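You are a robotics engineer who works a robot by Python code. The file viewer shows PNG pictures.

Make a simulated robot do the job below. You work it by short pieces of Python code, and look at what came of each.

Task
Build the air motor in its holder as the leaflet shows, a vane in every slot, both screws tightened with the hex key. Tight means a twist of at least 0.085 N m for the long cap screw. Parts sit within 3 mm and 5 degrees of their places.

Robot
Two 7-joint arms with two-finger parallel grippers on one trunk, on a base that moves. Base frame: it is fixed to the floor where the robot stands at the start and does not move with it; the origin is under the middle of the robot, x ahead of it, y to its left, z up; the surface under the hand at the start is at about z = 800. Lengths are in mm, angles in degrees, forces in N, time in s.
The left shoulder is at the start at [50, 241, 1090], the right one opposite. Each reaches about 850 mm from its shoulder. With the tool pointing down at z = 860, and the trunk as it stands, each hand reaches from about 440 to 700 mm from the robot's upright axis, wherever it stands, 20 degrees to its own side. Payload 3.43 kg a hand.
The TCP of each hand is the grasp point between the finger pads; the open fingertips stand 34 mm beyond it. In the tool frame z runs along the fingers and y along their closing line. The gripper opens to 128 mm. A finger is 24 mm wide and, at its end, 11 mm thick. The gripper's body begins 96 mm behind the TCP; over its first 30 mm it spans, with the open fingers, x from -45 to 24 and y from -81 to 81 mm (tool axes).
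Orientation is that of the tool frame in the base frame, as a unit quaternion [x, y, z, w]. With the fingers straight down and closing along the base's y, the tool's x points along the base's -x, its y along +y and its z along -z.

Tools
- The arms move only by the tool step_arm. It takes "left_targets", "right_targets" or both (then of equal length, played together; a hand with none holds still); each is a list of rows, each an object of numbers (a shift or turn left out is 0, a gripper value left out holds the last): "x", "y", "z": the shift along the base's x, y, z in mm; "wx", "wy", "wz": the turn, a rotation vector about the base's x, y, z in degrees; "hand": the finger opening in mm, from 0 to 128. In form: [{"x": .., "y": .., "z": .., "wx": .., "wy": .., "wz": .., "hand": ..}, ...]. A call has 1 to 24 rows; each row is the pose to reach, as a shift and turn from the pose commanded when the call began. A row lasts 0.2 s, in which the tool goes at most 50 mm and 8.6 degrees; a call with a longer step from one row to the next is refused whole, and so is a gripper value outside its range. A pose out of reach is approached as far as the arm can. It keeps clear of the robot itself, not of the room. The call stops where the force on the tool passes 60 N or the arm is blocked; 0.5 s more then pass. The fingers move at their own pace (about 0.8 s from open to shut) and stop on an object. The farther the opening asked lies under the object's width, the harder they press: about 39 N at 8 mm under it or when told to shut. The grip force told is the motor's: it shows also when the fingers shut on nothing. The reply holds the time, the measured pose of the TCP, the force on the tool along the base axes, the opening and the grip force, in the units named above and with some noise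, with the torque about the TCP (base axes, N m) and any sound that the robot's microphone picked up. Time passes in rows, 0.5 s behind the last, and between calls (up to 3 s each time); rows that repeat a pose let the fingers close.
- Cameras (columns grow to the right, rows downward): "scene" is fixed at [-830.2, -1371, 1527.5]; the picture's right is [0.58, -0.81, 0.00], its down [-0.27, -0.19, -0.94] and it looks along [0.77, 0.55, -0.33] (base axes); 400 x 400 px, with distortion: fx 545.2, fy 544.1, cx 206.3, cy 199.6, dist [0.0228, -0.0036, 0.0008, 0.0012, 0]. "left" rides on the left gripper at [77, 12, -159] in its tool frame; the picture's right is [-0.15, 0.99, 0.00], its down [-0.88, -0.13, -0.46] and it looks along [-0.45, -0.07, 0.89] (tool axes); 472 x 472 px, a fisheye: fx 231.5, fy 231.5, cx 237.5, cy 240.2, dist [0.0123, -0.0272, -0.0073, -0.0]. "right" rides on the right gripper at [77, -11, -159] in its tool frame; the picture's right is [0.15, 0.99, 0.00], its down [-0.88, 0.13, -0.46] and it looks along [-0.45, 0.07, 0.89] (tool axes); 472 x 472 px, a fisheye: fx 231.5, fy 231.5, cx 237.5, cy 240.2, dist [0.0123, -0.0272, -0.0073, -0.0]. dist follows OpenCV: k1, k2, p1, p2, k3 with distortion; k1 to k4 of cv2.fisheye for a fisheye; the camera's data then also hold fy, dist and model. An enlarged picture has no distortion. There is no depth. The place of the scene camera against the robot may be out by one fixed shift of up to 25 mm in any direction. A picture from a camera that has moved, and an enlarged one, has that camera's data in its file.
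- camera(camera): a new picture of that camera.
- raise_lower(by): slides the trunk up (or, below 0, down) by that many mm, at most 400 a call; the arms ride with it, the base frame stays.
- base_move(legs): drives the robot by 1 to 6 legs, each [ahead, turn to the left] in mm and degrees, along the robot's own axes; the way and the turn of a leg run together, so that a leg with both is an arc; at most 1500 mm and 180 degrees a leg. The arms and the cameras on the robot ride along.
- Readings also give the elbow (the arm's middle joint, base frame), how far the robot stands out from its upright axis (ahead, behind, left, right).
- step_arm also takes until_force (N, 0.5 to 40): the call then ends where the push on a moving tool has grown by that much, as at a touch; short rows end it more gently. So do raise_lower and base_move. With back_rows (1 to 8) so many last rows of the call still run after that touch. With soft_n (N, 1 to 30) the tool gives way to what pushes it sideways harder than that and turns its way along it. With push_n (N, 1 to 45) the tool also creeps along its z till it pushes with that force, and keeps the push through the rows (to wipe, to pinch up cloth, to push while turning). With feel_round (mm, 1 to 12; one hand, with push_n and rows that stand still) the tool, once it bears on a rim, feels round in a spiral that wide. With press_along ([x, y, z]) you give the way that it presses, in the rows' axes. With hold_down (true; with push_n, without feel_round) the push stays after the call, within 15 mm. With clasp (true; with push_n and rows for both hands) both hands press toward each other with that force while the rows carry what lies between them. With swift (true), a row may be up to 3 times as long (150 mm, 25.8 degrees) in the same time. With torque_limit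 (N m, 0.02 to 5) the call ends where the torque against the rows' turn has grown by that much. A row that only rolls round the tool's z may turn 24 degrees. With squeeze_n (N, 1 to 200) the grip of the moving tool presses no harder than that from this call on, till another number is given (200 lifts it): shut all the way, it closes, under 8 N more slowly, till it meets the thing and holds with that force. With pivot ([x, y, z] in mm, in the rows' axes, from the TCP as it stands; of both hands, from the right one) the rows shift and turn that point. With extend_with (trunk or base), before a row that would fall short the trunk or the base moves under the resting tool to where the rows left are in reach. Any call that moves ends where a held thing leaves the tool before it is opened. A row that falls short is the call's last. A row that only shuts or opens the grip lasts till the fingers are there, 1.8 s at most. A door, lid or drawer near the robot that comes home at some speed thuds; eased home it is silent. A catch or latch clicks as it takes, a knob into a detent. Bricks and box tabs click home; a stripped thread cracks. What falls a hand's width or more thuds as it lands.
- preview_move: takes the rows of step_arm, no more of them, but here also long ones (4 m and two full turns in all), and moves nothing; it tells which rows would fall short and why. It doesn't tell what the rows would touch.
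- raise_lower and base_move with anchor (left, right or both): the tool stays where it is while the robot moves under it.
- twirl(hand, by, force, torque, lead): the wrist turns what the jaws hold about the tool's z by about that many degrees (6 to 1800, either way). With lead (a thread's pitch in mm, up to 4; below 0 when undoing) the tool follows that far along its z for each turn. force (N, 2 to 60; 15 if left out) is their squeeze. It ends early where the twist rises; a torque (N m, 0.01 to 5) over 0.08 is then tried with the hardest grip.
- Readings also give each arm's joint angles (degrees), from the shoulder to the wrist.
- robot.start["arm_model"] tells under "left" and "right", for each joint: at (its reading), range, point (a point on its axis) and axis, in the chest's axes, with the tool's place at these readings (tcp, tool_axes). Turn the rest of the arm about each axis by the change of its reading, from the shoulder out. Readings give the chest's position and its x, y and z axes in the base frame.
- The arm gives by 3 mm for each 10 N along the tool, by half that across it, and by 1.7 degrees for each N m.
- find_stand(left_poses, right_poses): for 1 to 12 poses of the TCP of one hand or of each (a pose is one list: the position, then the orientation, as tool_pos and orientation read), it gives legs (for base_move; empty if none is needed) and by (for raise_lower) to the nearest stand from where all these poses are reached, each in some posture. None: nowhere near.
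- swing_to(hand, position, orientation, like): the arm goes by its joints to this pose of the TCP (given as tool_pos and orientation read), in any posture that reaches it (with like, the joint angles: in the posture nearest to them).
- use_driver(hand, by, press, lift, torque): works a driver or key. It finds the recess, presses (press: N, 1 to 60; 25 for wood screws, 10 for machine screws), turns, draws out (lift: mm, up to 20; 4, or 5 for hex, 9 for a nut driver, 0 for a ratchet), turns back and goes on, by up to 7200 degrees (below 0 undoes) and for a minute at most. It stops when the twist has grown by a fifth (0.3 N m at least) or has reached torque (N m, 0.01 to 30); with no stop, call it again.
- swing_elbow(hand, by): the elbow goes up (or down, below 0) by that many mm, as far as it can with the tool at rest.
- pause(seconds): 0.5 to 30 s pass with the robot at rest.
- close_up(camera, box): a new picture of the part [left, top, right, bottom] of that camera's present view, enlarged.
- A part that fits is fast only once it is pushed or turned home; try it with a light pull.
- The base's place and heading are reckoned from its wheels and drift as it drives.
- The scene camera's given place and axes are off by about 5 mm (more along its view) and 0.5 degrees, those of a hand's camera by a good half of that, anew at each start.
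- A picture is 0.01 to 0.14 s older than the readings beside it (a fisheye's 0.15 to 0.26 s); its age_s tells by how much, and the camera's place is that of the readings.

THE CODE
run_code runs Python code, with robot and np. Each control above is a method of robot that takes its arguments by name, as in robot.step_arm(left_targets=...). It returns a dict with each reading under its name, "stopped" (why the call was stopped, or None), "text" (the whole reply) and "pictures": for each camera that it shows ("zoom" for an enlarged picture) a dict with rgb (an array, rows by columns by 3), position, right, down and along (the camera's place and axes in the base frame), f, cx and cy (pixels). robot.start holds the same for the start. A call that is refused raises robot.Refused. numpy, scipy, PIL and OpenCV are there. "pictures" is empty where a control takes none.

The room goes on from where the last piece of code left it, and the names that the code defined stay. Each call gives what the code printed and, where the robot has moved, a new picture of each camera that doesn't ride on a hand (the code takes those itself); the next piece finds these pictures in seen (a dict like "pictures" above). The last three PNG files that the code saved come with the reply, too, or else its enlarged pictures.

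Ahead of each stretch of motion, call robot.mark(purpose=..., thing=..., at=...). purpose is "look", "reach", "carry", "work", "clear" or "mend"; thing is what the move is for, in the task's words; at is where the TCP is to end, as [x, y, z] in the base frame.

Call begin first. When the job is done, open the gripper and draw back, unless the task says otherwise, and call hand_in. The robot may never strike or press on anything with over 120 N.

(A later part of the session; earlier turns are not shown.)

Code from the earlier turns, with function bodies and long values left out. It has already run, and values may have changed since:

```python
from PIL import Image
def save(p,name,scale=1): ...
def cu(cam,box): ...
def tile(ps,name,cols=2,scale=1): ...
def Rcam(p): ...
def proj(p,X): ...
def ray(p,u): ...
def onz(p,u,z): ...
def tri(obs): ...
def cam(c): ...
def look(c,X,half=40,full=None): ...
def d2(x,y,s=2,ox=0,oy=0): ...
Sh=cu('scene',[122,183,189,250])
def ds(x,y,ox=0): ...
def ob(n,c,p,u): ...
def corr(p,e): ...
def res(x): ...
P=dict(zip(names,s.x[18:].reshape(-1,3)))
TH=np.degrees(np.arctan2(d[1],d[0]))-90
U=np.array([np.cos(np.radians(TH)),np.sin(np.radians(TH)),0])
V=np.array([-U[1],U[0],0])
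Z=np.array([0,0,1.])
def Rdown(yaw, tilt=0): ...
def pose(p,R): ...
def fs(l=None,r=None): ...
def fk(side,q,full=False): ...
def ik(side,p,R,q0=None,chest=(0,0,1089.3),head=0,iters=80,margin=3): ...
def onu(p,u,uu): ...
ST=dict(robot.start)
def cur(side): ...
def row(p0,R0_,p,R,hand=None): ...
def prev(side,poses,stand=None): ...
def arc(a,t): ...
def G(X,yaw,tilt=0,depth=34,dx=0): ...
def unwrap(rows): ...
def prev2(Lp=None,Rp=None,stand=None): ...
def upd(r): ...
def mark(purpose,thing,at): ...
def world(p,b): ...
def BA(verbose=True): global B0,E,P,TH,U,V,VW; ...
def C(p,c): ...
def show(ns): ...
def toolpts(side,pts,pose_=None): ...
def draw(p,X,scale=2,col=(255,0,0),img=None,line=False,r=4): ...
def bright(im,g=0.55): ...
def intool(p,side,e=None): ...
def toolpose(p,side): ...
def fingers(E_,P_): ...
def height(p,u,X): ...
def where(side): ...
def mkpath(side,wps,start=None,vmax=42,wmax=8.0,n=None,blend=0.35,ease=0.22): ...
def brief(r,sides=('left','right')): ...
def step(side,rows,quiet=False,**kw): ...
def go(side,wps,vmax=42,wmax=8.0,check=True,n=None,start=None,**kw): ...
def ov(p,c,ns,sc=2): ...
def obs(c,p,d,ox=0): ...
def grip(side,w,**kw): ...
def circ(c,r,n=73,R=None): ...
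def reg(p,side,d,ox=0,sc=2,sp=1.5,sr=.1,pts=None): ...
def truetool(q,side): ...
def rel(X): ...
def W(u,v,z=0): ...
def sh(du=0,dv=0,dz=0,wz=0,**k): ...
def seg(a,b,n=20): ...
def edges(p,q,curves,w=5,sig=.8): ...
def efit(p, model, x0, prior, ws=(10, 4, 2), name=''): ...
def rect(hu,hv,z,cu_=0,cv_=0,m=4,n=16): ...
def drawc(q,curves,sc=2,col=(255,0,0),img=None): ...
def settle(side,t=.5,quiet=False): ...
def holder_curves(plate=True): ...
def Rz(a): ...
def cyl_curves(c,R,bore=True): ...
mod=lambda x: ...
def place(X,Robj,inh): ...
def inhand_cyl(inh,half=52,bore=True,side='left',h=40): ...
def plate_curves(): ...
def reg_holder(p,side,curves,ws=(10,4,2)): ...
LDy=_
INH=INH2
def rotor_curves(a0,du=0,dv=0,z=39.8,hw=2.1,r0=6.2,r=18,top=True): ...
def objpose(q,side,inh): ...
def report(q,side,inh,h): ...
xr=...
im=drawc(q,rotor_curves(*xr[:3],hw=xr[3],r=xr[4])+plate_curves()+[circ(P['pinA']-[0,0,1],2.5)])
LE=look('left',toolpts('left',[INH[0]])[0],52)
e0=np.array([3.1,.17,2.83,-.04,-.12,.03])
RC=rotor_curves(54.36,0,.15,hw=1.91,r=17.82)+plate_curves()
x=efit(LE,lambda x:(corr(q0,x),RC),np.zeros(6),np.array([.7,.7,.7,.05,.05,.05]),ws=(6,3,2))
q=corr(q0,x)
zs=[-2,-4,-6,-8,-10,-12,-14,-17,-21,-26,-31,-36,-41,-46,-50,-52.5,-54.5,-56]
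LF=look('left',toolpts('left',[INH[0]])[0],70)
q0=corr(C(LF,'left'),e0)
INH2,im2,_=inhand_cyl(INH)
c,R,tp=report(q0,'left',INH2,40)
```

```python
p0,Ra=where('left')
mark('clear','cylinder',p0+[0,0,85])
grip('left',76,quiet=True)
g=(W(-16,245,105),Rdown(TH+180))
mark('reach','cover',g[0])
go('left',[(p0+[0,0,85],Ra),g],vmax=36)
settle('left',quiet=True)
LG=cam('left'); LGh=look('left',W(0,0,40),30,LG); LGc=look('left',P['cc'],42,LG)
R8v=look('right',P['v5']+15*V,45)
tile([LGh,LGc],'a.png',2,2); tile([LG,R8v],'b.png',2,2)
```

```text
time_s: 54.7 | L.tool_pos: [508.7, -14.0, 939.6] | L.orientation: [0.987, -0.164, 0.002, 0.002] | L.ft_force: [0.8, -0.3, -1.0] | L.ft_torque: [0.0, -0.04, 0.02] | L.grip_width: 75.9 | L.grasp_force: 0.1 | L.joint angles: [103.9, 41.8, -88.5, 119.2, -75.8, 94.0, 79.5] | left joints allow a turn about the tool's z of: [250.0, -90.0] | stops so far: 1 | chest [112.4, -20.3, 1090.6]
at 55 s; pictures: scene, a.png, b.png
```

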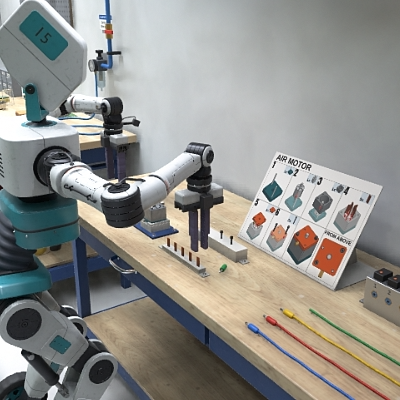

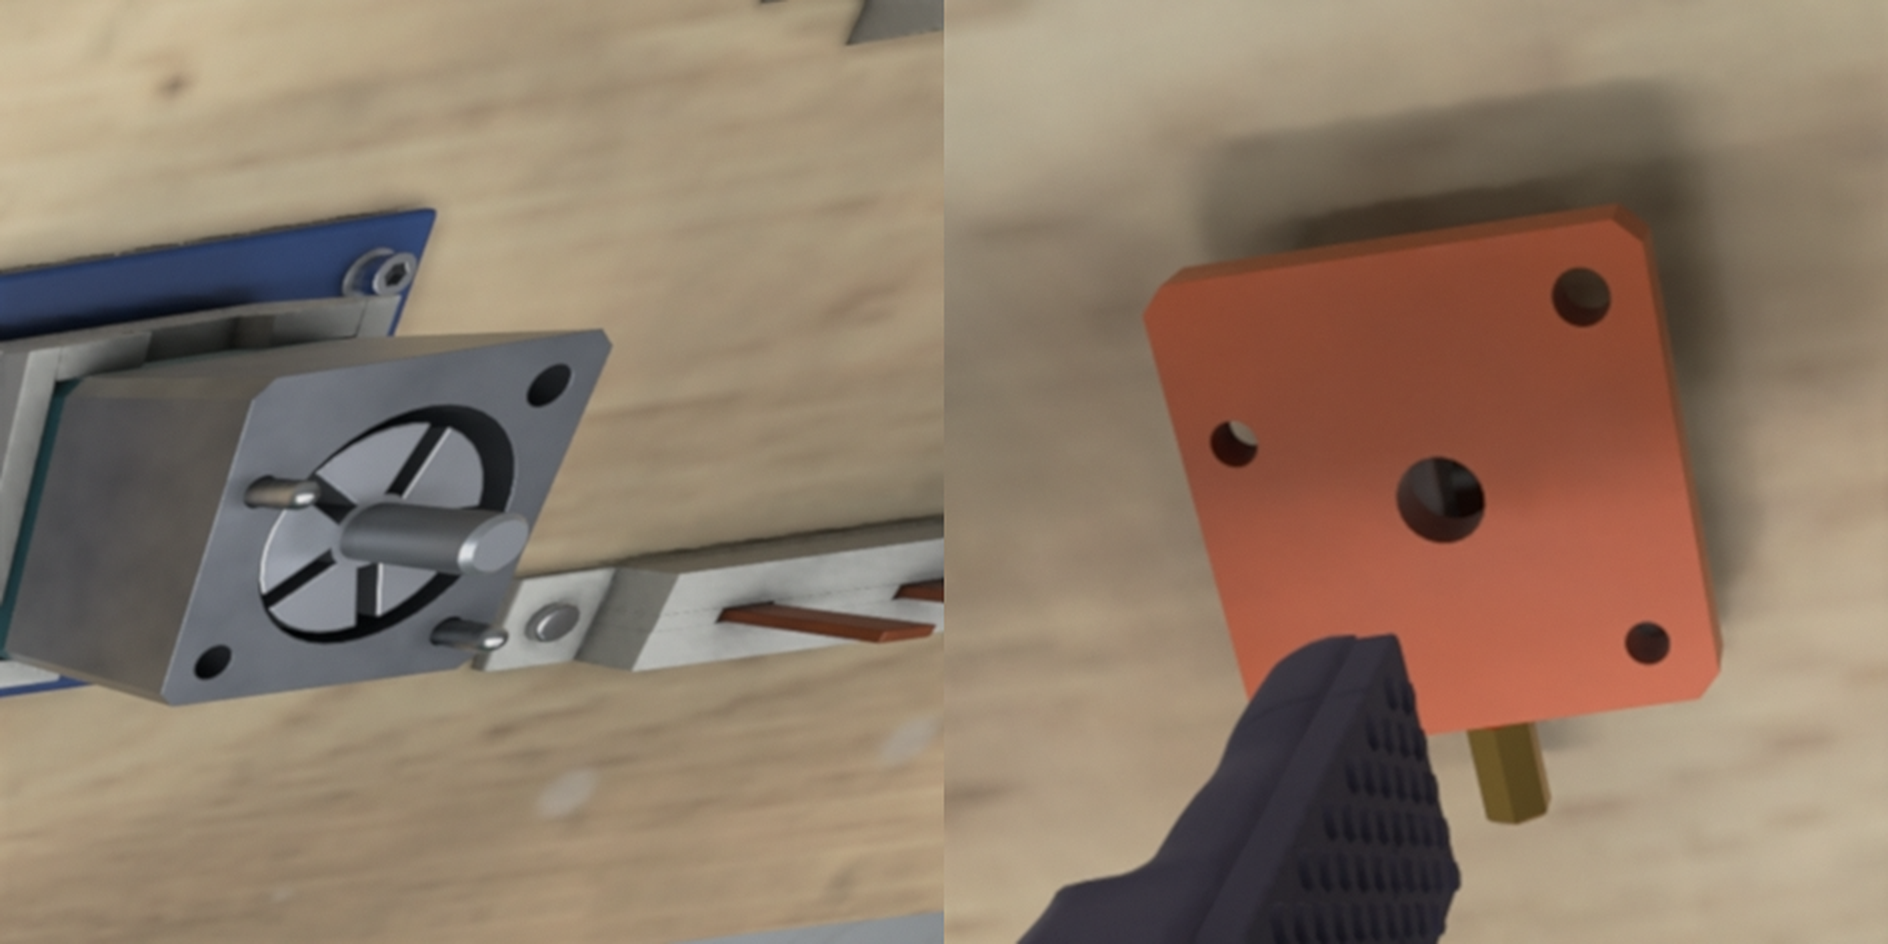

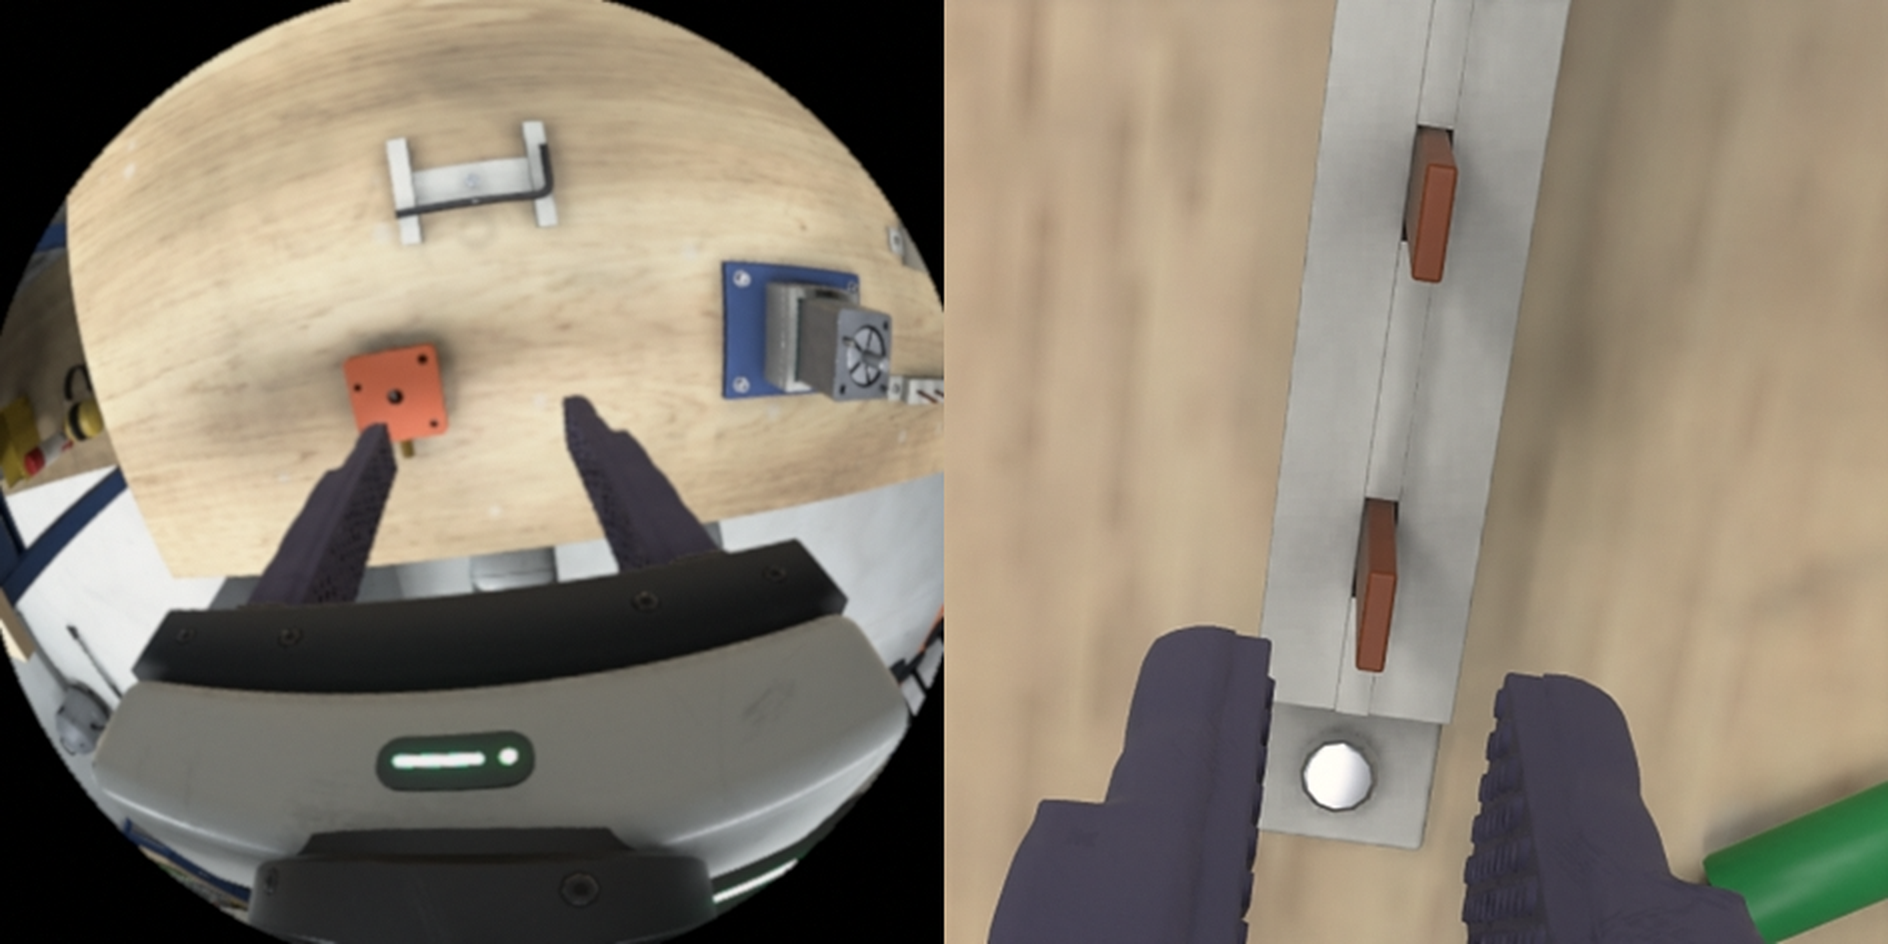

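```python
q=reg(R8v,'right',dict(v5=(1376,621),v4=(1433,222)),ox=944)
for cs in ([(1371,572),(1397,574),(1356,668),(1382,672)],[(1425,164),(1456,167),(1412,278),(1441,283)]): print(rel([onz(q,d2(*u,ox=944),P['v5'][2]) for u in cs]))
zr_=height(C(Sh,'scene'),ds(657,892),P['v1']); print('rack top',zr_-P['c'][2])
print(rel([onz(q,d2(*u,ox=944),zr_) for u in [(1366,498),(1399,501),(1418,125),(1453,129),(1402,241),(1335,5),(1568,5),(1449,722),(1262,630)]]))
tp,tR=truetool(q,'right'); print(rel(tp),np.degrees((Rz(-TH)*tR*Rdown(TH-90).inv()*Rz(TH)).as_rotvec()))
```

```text
reg [ 1.69  0.41 -0.23 -0.01  0.01  0.04] res 0.4090246174185097
[[ -51.7  -325.02    0.82]
 [ -49.01 -324.87    0.82]
 [ -51.84 -335.5     0.82]
 [ -49.06 -335.56    0.82]]
[[ -52.1  -284.95    0.82]
 [ -49.14 -284.81    0.82]
 [ -51.79 -295.47    0.82]
 [ -48.93 -295.55    0.82]]
rack top -27.07028830307729
[[ -52.29 -324.68  -27.07]
 [ -48.5  -324.51  -27.07]
 [ -52.29 -284.4   -27.07]
 [ -48.55 -284.28  -27.07]
 [ -52.27 -296.29  -27.07]
 [ -62.53 -274.05  -27.07]
 [ -38.6  -270.74  -27.07]
 [ -38.74 -350.12  -27.07]
 [ -62.24 -341.84  -27.07]]
[ -50.29 -335.28   65.01] [-0.05 -0.06 -0.19]
at 55 s; pictures: none, as the robot has not moved
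```

```python
LEFTV=['v1','v2','v3','v4','v5']
def vrack_curves():
    cv_=[seg(W(u,-348,-27.1),W(u,-152,-27.1),50) for u in (-62.4,-38.6)]
    for n in LEFTV:
        u,v,z=rel(P[n]); cv_+=[seg(W(u+s*1.45,v-4.5,z),W(u+s*1.45,v+4.5,z),8) for s in (-1,1)]+[seg(W(u-.9,v+s*5.35,z),W(u+.9,v+s*5.35,z),5) for s in (-1,1)]
    return cv_
ERACK=np.array([1.69,.41,-.23,0,0,.04])
def see_vane(n):
    global ERACK
    p=look('right',P[n]+5*V,45); q0=corr(C(p,'right'),ERACK); cv_=vrack_curves()
    x=efit(p,lambda x:(corr(q0,x),cv_),np.zeros(6),np.array([1,1,.7,.05,.05,.1]),ws=(7,3,2),name='rack'); q=corr(q0,x); ERACK=ERACK+x
    return truetool(q,'right'),drawc(q,cv_)
def slot_pose(a,inner,zb,rc=12.7,dx=6,depth=10):
    yaw=TH+a-(0 if inner else 180)
    X=W(rc*np.cos(np.radians(a)),rc*np.sin(np.radians(a)),zb)
    return G(X,yaw,0,34-depth+40,dx if inner else -dx)
start,im=see_vane('v5'); print(rel(start[0]))
g=G(P['v5'],TH-90,0,24,6)
mark('reach','vane',g[0])
go('right',[g+(14,)],start=start,vmax=25,quiet=True)
grip('right',0)
Ra_=look('right',P['v5'],40)
gs=slot_pose(270.4,True,46,13.5); print(rel(gs[0]),gs[1].as_quat())
tile([im,np.array(Image.fromarray(Ra_['rgb']).resize((944,944),Image.LANCZOS))],'a.png'); save(look('scene',P['v5'],25),'b.png',2.3)
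```

```text
fit rack [ 0.09 -0.05 -0.63  0.    0.01 -0.01] inl 68 / 230 med 0.39
[ -50.26 -334.92   65.54]
time_s: 56.9 | R.tool_pos: [283.1, -552.6, 863.8] | R.orientation: [0.817, 0.577, 0.0, 0.001] | R.ft_force: [0.4, -0.6, -0.8] | R.mean force: [0.34, 0.05, 0.28] | R.ft_torque: [-0.02, -0.03, 0.02] | R.grip_width: 1.8 | R.grasp_force: 38.9 | R.joint angles: [89.3, 91.1, -87.2, 116.7, -89.1, 91.7, -65.1] | right joints allow a turn about the tool's z of: [230.0, -100.0] | stops so far: 1 | chest [112.4, -20.4, 1090.5]
[  0.14 -19.5  110.  ] [-0.81 -0.58  0.   -0.  ]
at 57 s; pictures: scene, a.png, b.png
```

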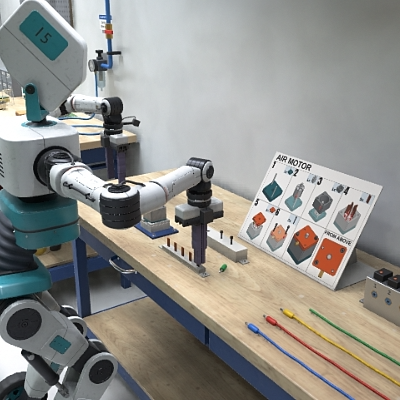

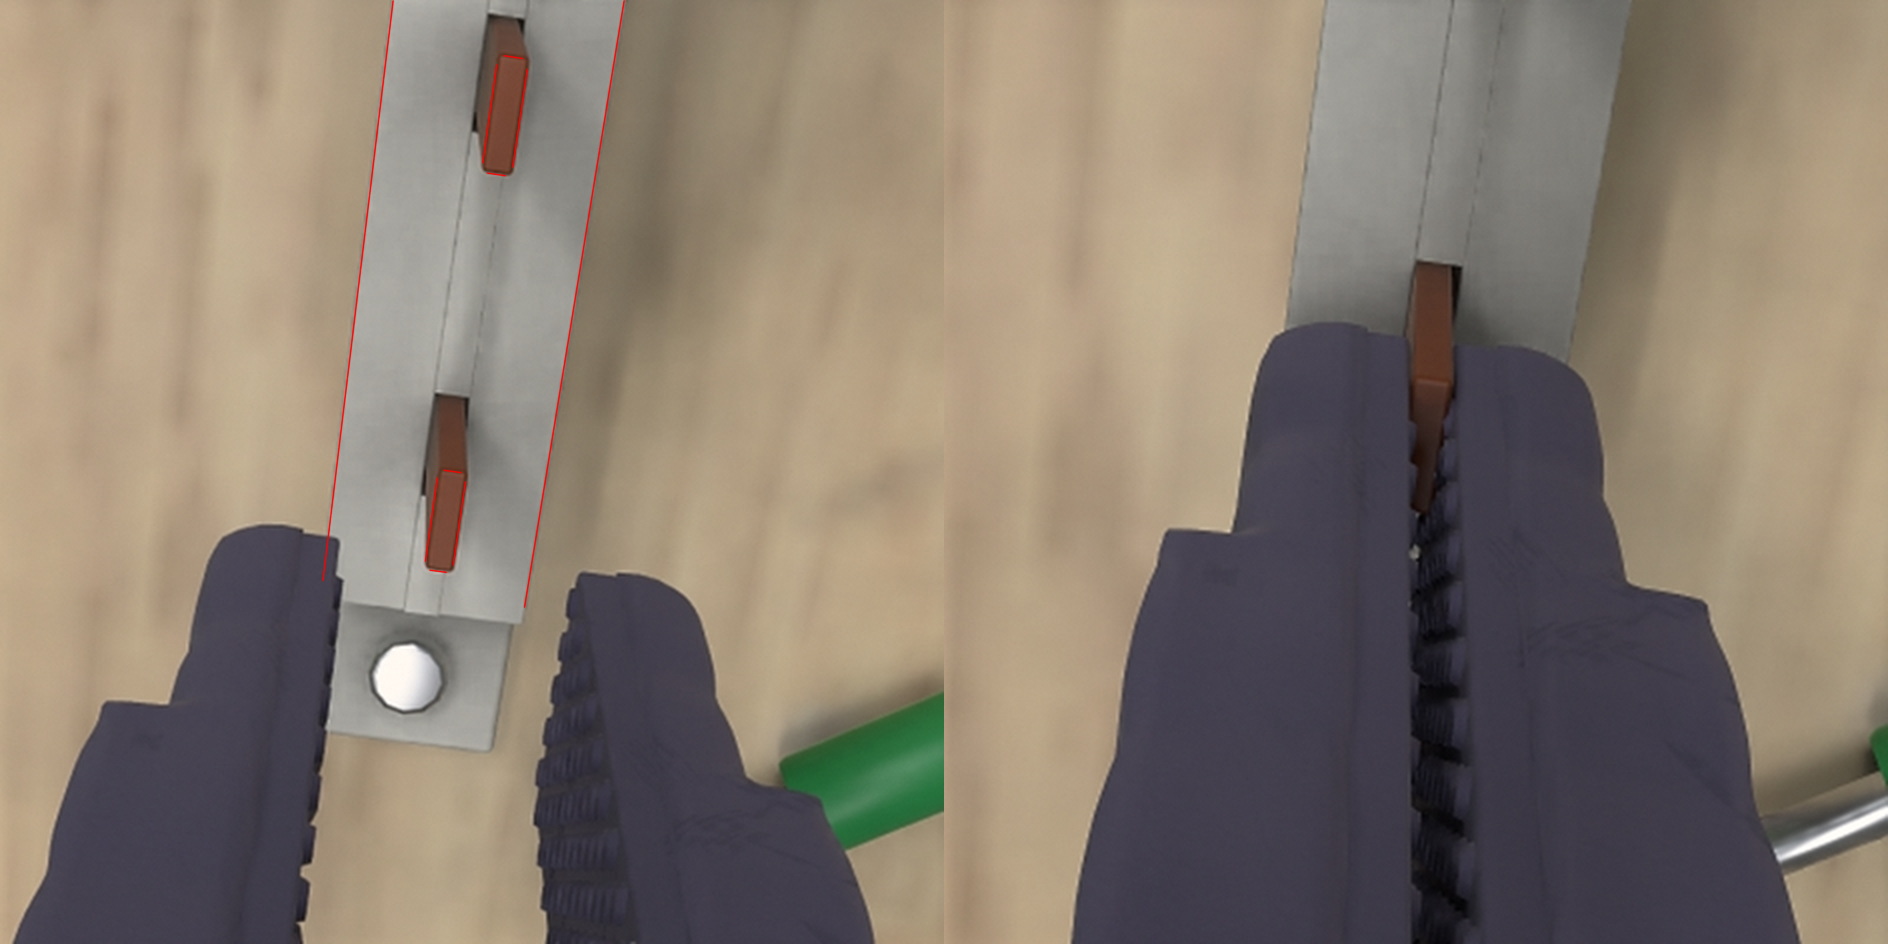

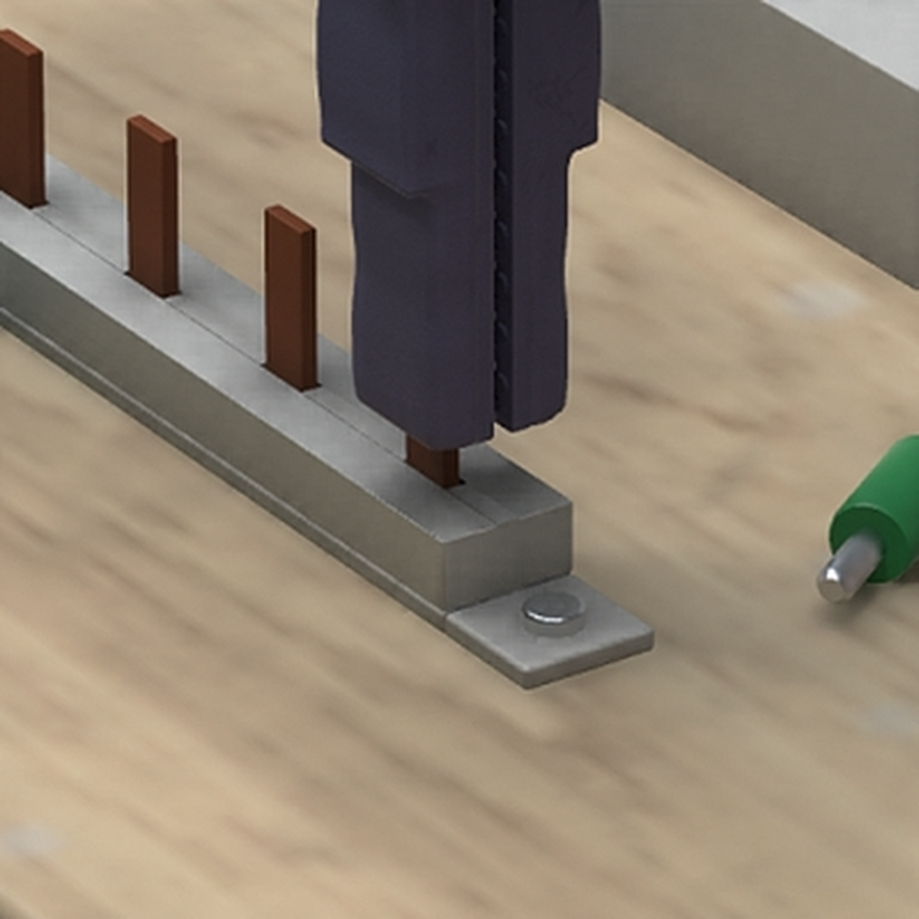

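```python
def carry_vane(gs,off=(0,0,0)):
    p0,Ra=where('right'); tg=gs[0]-off[0]*U-off[1]*V-off[2]*Z
    mark('carry','vane',tg-[0,0,24])
    d=(p0-tg)*[1,1,0]; d/=np.linalg.norm(d)
    r=go('right',[(p0+[0,0,48],Rdown(TH-90)),(tg+55*d+[0,0,26],gs[1]),(tg+[0,0,22],gs[1]),(tg,gs[1])],vmax=34,quiet=True)
    settle('right'); return r
LEFTV.remove('v5')
carry_vane(gs,(-.3,.5,0))
RH=look('right',W(0,0,45),48); LH=look('left',W(0,0,48),30); SH=look('scene',W(0,0,48),25)
def top_curves(a0,du=0,dv=0,cu_=0,cv_=0):
    cc=cyl_curves(W(cu_,cv_,40),Rz(TH))
    return rotor_curves(a0,du,dv,hw=1.93,r=17.85)+cc[2:]
EH=np.array([-.88,-.56,.96,0,0,0]); A0=54.36
def see_top(p,side,e0,ws=(8,3,2)):
    q0=corr(C(p,side),e0)
    x=efit(p,lambda x:(corr(q0,x[:6]),top_curves(A0+x[6],0,0,x[7],x[8])),np.zeros(9),np.array([1.5,1.5,1.5,.06,.06,.15,2,.3,.3]),ws=ws,name='top '+side)
    return corr(q0,x[:6]),x
q,x=see_top(RH,'right',EH); tp,tR=truetool(q,'right'); print('tool',rel(tp),'vane foot',rel(tp+tR.apply([6,0,64])))
def vane_wire(tp,tR,x0,z1=64,y0=0,z0=34):
    c=[[x0+sx*5.35,y0+sy*1.45] for sx,sy in [(-1,-1),(1,-1),(1,1),(-1,1),(-1,-1)]]
    return [tp+tR.apply([a+[z1] for a in c])]+[tp+tR.apply([a+[z0],a+[z1]]) for a in c[:4]]
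im=drawc(q,top_curves(A0+x[6],0,0,x[7],x[8])); im=drawc(q,vane_wire(tp,tR,6),img=im,col=(0,255,0))
tile([im,drawc(C(LH,'left'),top_curves(A0))],'a.png'); save(drawc(C(SH,'scene'),top_curves(A0)+vane_wire(tp,tR,6),2.5),'b.png')
```

```text
time_s: 60.9 | R.tool_pos: [435.6, -269.7, 948.3] | R.orientation: [0.815, 0.58, -0.001, 0.001] | R.ft_force: [0.1, -0.1, 0.0] | R.mean force: [-0.09, -0.07, -0.16] | R.ft_torque: [-0.02, 0.01, -0.02] | R.grip_width: 2.0 | R.grasp_force: 38.9 | R.joint angles: [99.7, 35.9, -83.0, 112.6, -77.9, 98.7, -13.1] | stops so far: 1 | chest [112.4, -20.3, 1090.1]
fit top right [ 0.12  1.04 -1.23 -0.02 -0.   -0.01  0.08  0.04  0.  ] inl 232 / 281 med 0.17
tool [  0.08 -20.12 109.92] vane foot [  0.22 -14.11  45.92]
at 61 s; pictures: scene, a.png, b.png
```

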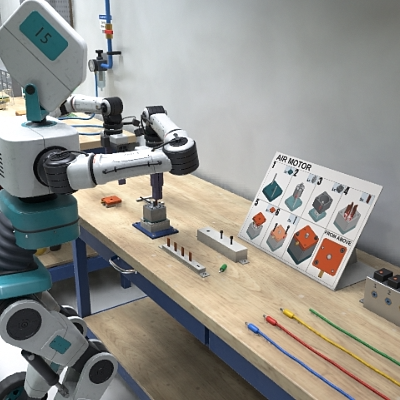

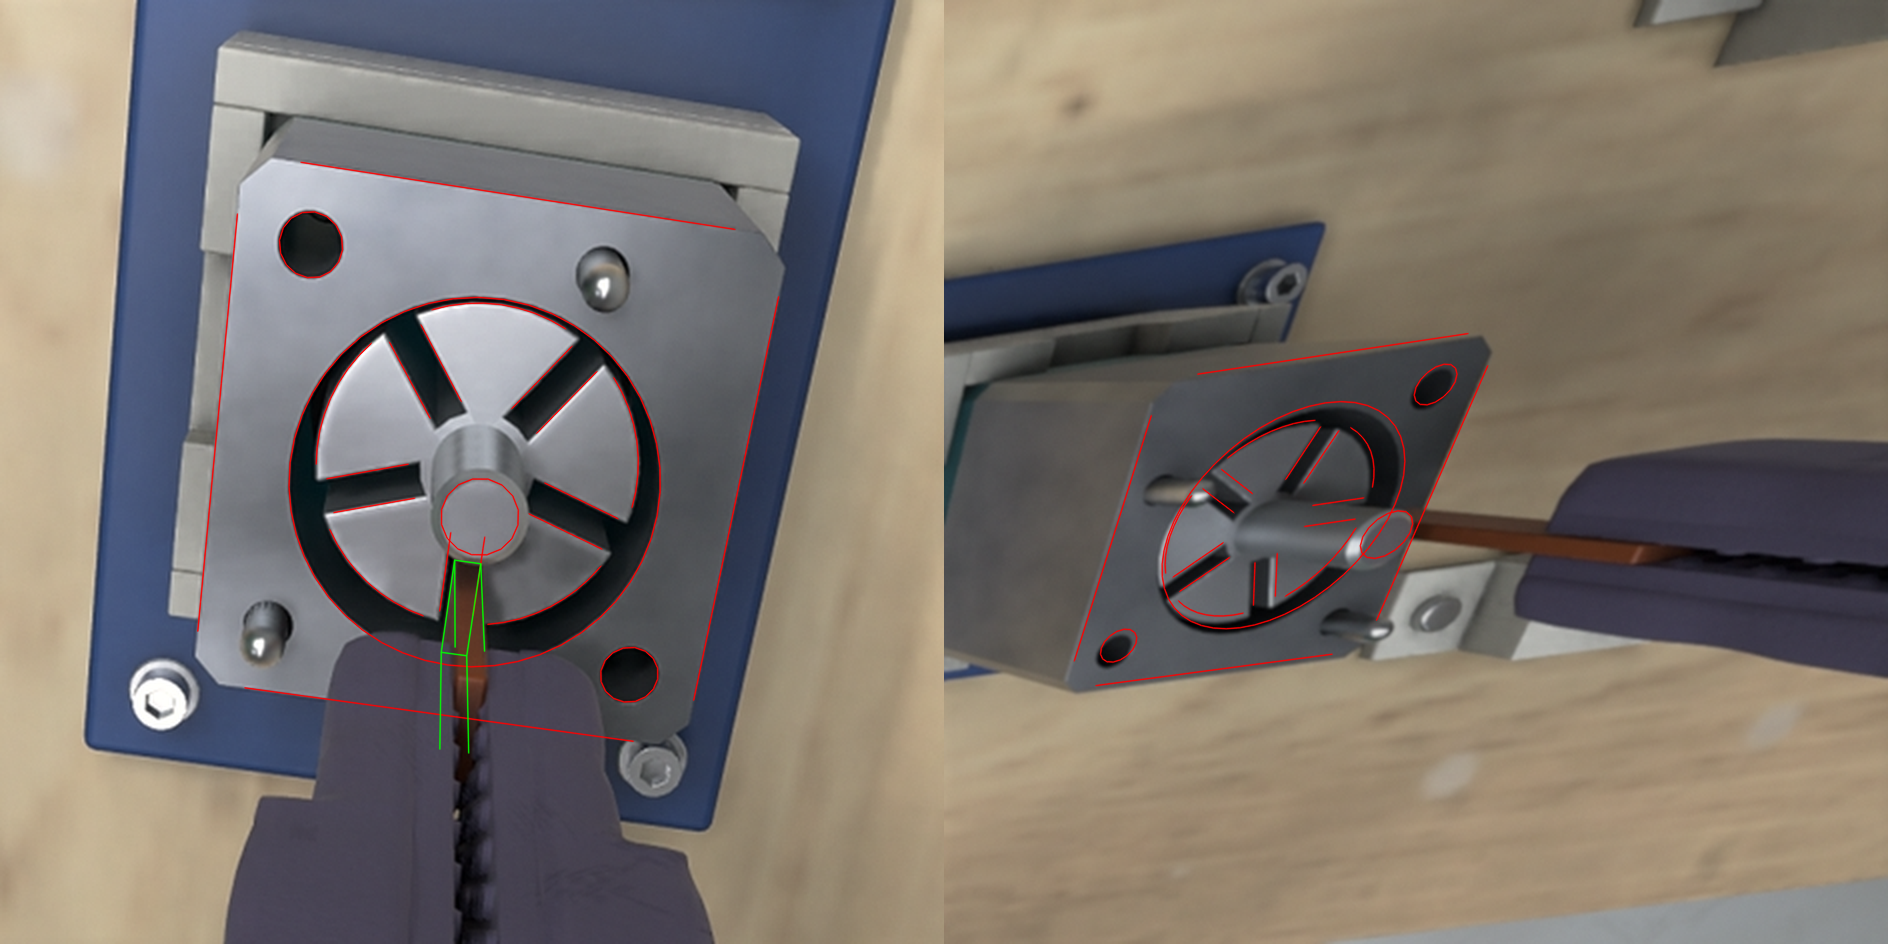

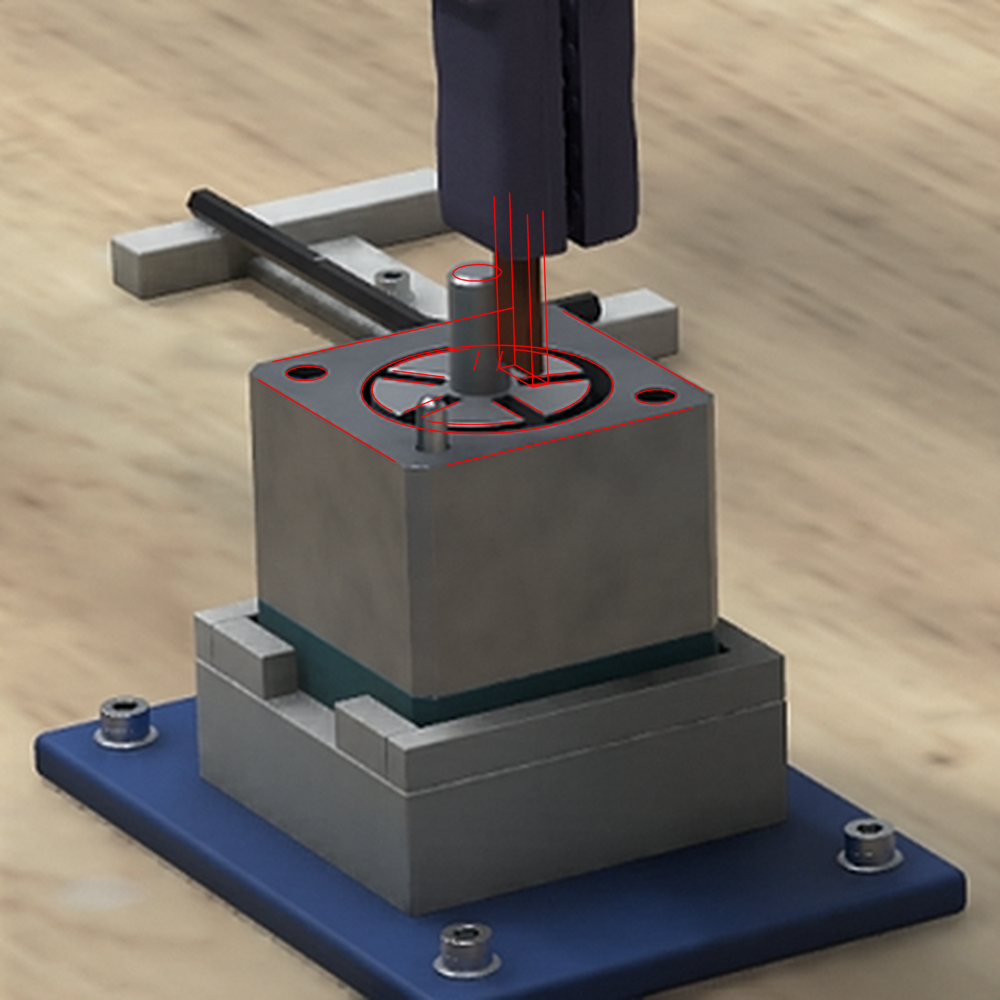

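```python
EH=EH+x[:6]; A0+=x[6]
mark('carry','vane',tp-[0,0,24])
r=step('right',[sh(-.15,.2,z) for z in (-3,-5.5,-8,-11,-15,-20,-24)],until_force=3)
RI=look('right',W(0,0,45),48); q,x=see_top(RI,'right',EH); tp,tR=truetool(q,'right'); print('tool',rel(tp),'vane foot',rel(tp+tR.apply([6,0,64])))
tile([RI,look('left',W(0,0,48),30)],'a.png',2,2); save(look('scene',W(0,0,48),25),'b.png',2.3)
```

```text
time_s: 62.6 | R.tool_pos: [437.0, -270.3, 925.9] | R.orientation: [0.815, 0.58, 0.0, 0.002] | R.ft_force: [-0.7, 0.0, 0.2] | R.ft_torque: [-0.01, 0.0, 0.03] | R.grip_width: 2.0 | R.grasp_force: 38.6 | R.joint angles: [97.2, 36.3, -84.5, 113.8, -80.8, 96.6, -12.8] | right joints allow a turn about the tool's z of: [190.0, -160.0] | stops so far: 1 | chest [112.4, -20.3, 1090.1]
fit top right [ 0.38  1.61 -0.49 -0.03 -0.    0.07  0.02  0.04 -0.01] inl 215 / 281 med 0.21
tool [  0.23 -20.    87.74] vane foot [  0.33 -14.11  23.73]
at 63 s; pictures: scene, a.png, b.png
```

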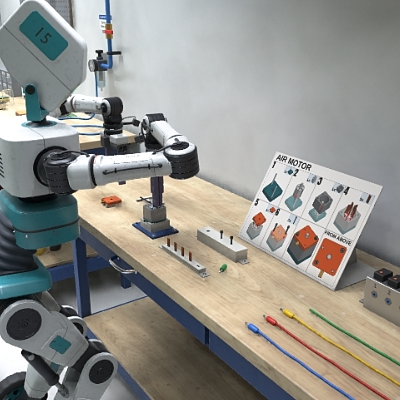

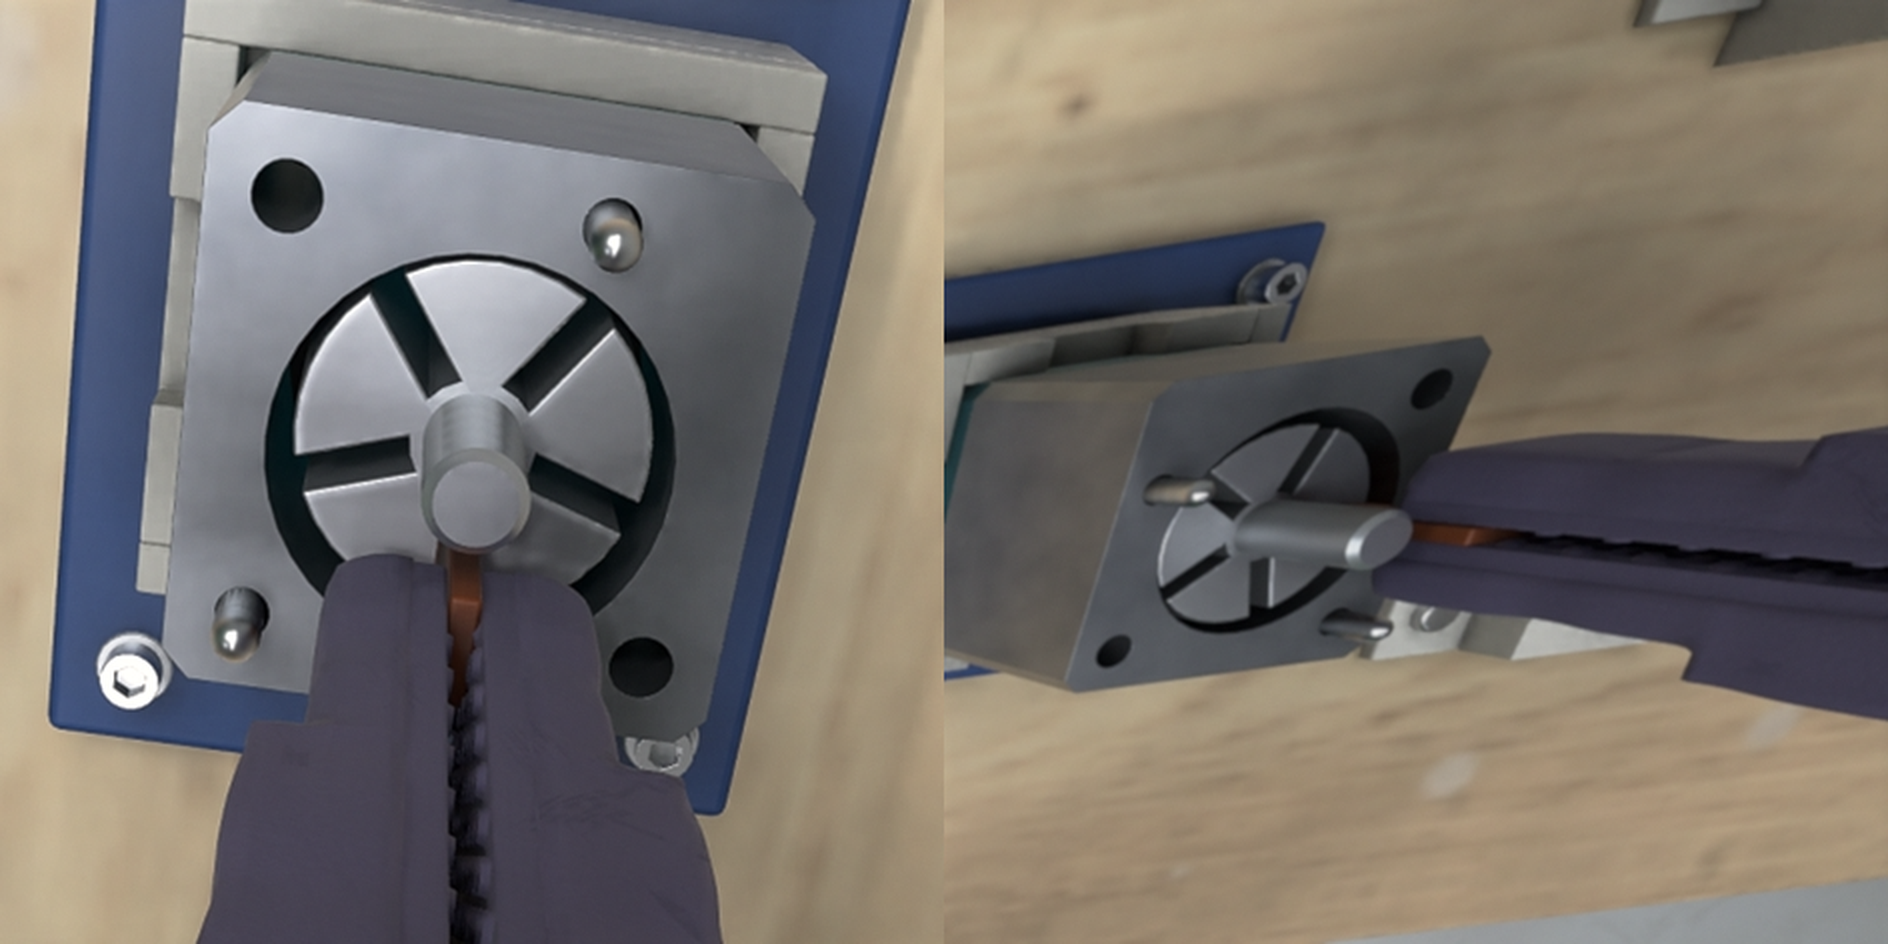

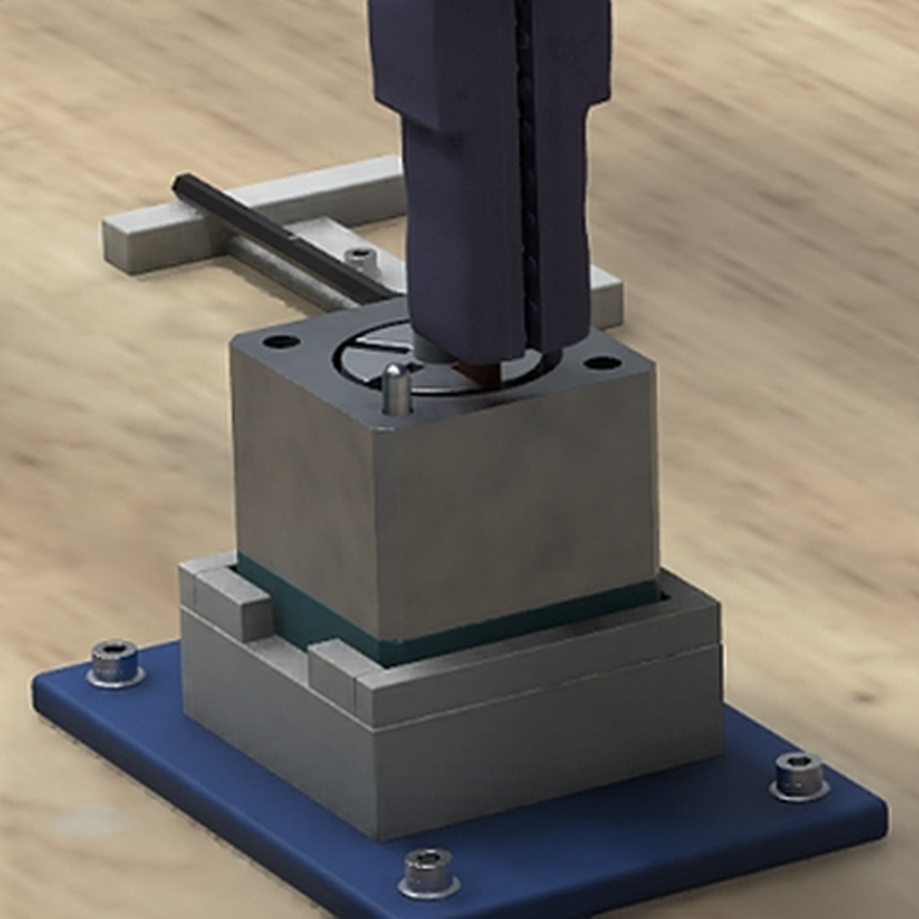

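```python
mark('clear','vane',tp+[0,0,25])
grip('right',14)
tile([look('right',W(0,0,45),48),look('left',W(0,0,48),30)],'a.png',2,2)
```

```text
time_s: 63.4 | R.tool_pos: [436.9, -270.3, 925.9] | R.orientation: [0.812, 0.583, 0.001, 0.001] | R.ft_force: [-0.2, -0.4, 0.8] | R.mean force: [0.11, -0.2, 0.28] | R.ft_torque: [-0.01, 0.0, 0.0] | R.grip_width: 13.7 | R.grasp_force: 0.1 | R.joint angles: [97.2, 36.3, -84.5, 113.8, -80.8, 96.6, -13.3] | right joints allow a turn about the tool's z of: [190.0, -160.0] | stops so far: 1 | chest [112.4, -20.3, 1090.1]
at 63 s; pictures: scene, a.png
```

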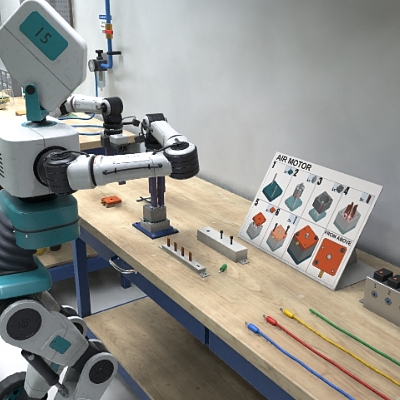

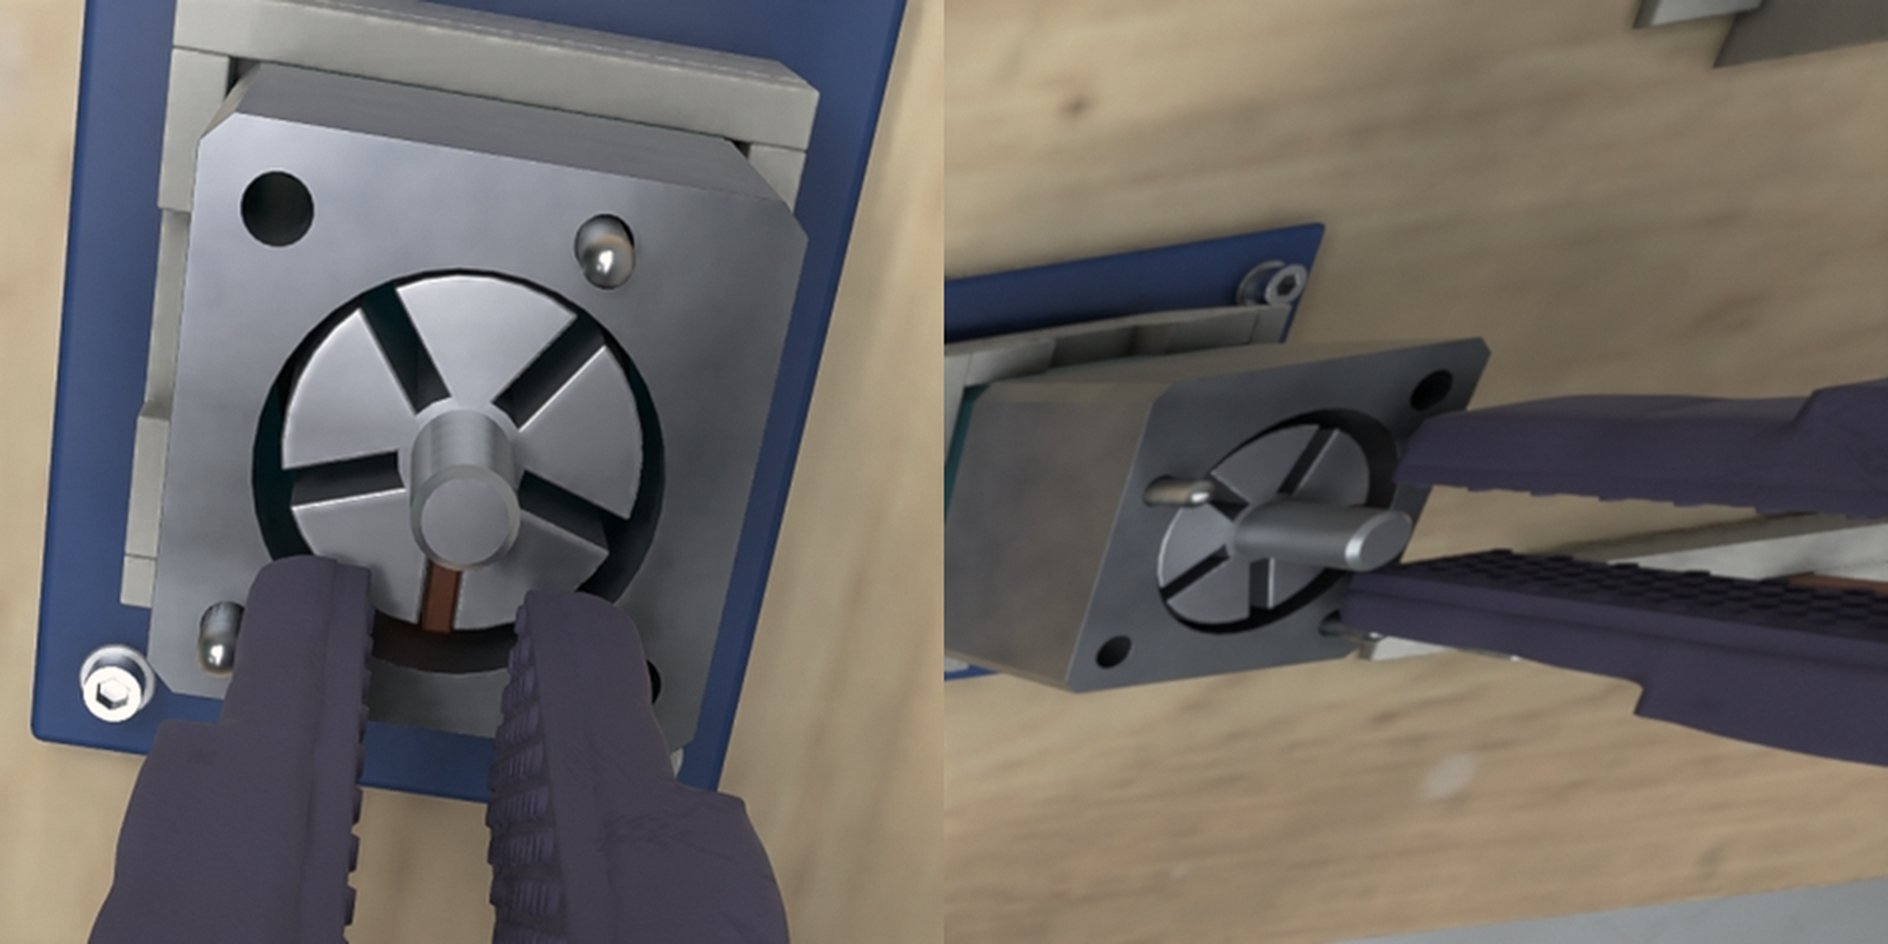

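```python
OFFR=toolpose(Ra_,'right')[0]-G(P['v5'],TH-90,0,24,6)[0]; print(OFFR)
def fetch_vane(n,dx):
    p0,Ra=where('right'); g=G(P[n],TH-90,0,24,dx); tg=g[0]+OFFR
    mark('reach','vane',tg)
    d=(tg-p0)*[1,1,0]; d/=np.linalg.norm(d)
    go('right',[(p0+[0,0,24],Ra),(tg+[0,0,45],g[1]),(tg,g[1])],vmax=36,quiet=True); settle('right',quiet=True)
    (tp,tR),im=see_vane(n); e=g[0]-tp; print('grasp error uvz',e@U,e@V,e[2])
    if np.abs([e@U/.35,e@V/.6,e[2]/1.2]).max()>1 and np.linalg.norm(e)<4:
        rw=dict(x=float(e[0]),y=float(e[1]),z=float(e[2])); step('right',[rw,dict(rw,hand=0.)],quiet=True); inh=np.array([dx,0,24.])
    else: grip('right',0,quiet=True); inh=tR.inv().apply(P[n]-tp)
    print('width',ST['right_grip_width'],ST['right_grasp_force'],'in hand',inh); LEFTV.remove(n)
    return inh,im
def slot_err(foot,a):
    e=np.array([np.cos(np.radians(a)),np.sin(np.radians(a))]); t=np.array([-e[1],e[0]]); return foot[:2]@e,foot[:2]@t,e,t
def hover_report(k,inh,e0):
    global q,x,tp,tR,RH,LH,SH
    RH=look('right',W(0,0,45),48); LH=look('left',W(0,0,48),30); SH=look('scene',W(0,0,48),25)
    q,x=see_top(RH,'right',e0,ws=(12,6,3,2)); tp,tR=truetool(q,'right'); foot=rel(tp+tR.apply([inh[0],0,inh[2]+40]))
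    a=A0+x[6]+72*k; r_,t_,e,t=slot_err(foot,a); xa=tR.apply([1,0,0])
    print('slot',a,'foot r,t,z',r_,t_,foot[2],'yaw err',(np.degrees(np.arctan2(xa@V,xa@U))-a+90)%180-90,'lean',tR.apply([0,0,1])*57.3)
    wire=vane_wire(tp,tR,inh[0],inh[2]+40)
    im=drawc(q,top_curves(A0+x[6],0,0,x[7],x[8])); im=drawc(q,wire,img=im,col=(0,255,0))
    ql,xl=see_top(LH,'left',np.zeros(6))
    tile([im,drawc(ql,wire,col=(0,255,0))],'a.png'); tile([RH,LH],'c.png',2,2)
    save(drawc(C(SH,'scene'),top_curves(A0)+wire,5)[300:1100,500:1500],'b.png')
    return r_,t_,foot[2],e,t
inh,im0=fetch_vane('v4',6)
assert 1<ST['right_grip_width']<4
carry_vane(slot_pose(A0+72*4,True,46,13.0,dx=inh[0]),(-.3,-.3,0))
EH=np.array([-.7,.5,-.3,0,0,0])
rep=hover_report(4,inh,np.zeros(6))
```

```text
[ 0.36 -0.04 -0.2 ]
fit rack [ 0.23  0.6   0.09 -0.01  0.    0.  ] inl 6 / 204 med 0.64
grasp error uvz -4.8120942080685705 1.2134027362418474 -1.4824408612399793
width 1.9 39.0 in hand [ 7.13 -4.68 25.53]
time_s: 71.7 | R.tool_pos: [459.4, -263.4, 947.8] | R.orientation: [0.319, 0.948, 0.001, 0.002] | R.ft_force: [0.7, -0.1, -0.6] | R.mean force: [0.13, 0.19, 0.22] | R.ft_torque: [-0.01, 0.03, 0.01] | R.grip_width: 1.5 | R.grasp_force: 38.7 | R.joint angles: [97.4, 32.3, -81.0, 107.4, -80.1, 100.3, -86.6] | stops so far: 1 | chest [111.8, -21.3, 1086.9]
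fit top right [-1.53  0.58  0.77 -0.02 -0.    0.04 -0.07  0.13  0.1 ] inl 237 / 281 med 0.12
slot 342.3750532582527 foot r,t,z 12.576189537658502 -0.916632812446679 43.242251406982746 yaw err -0.12330397919100733 lean [  0.19  -0.05 -57.3 ]
fit top left [ 2.44 -1.38  0.99  0.01 -0.01 -0.03  0.33  0.06 -0.09] inl 188 / 281 med 0.41
at 72 s; pictures: scene, a.png, c.png, b.png
```

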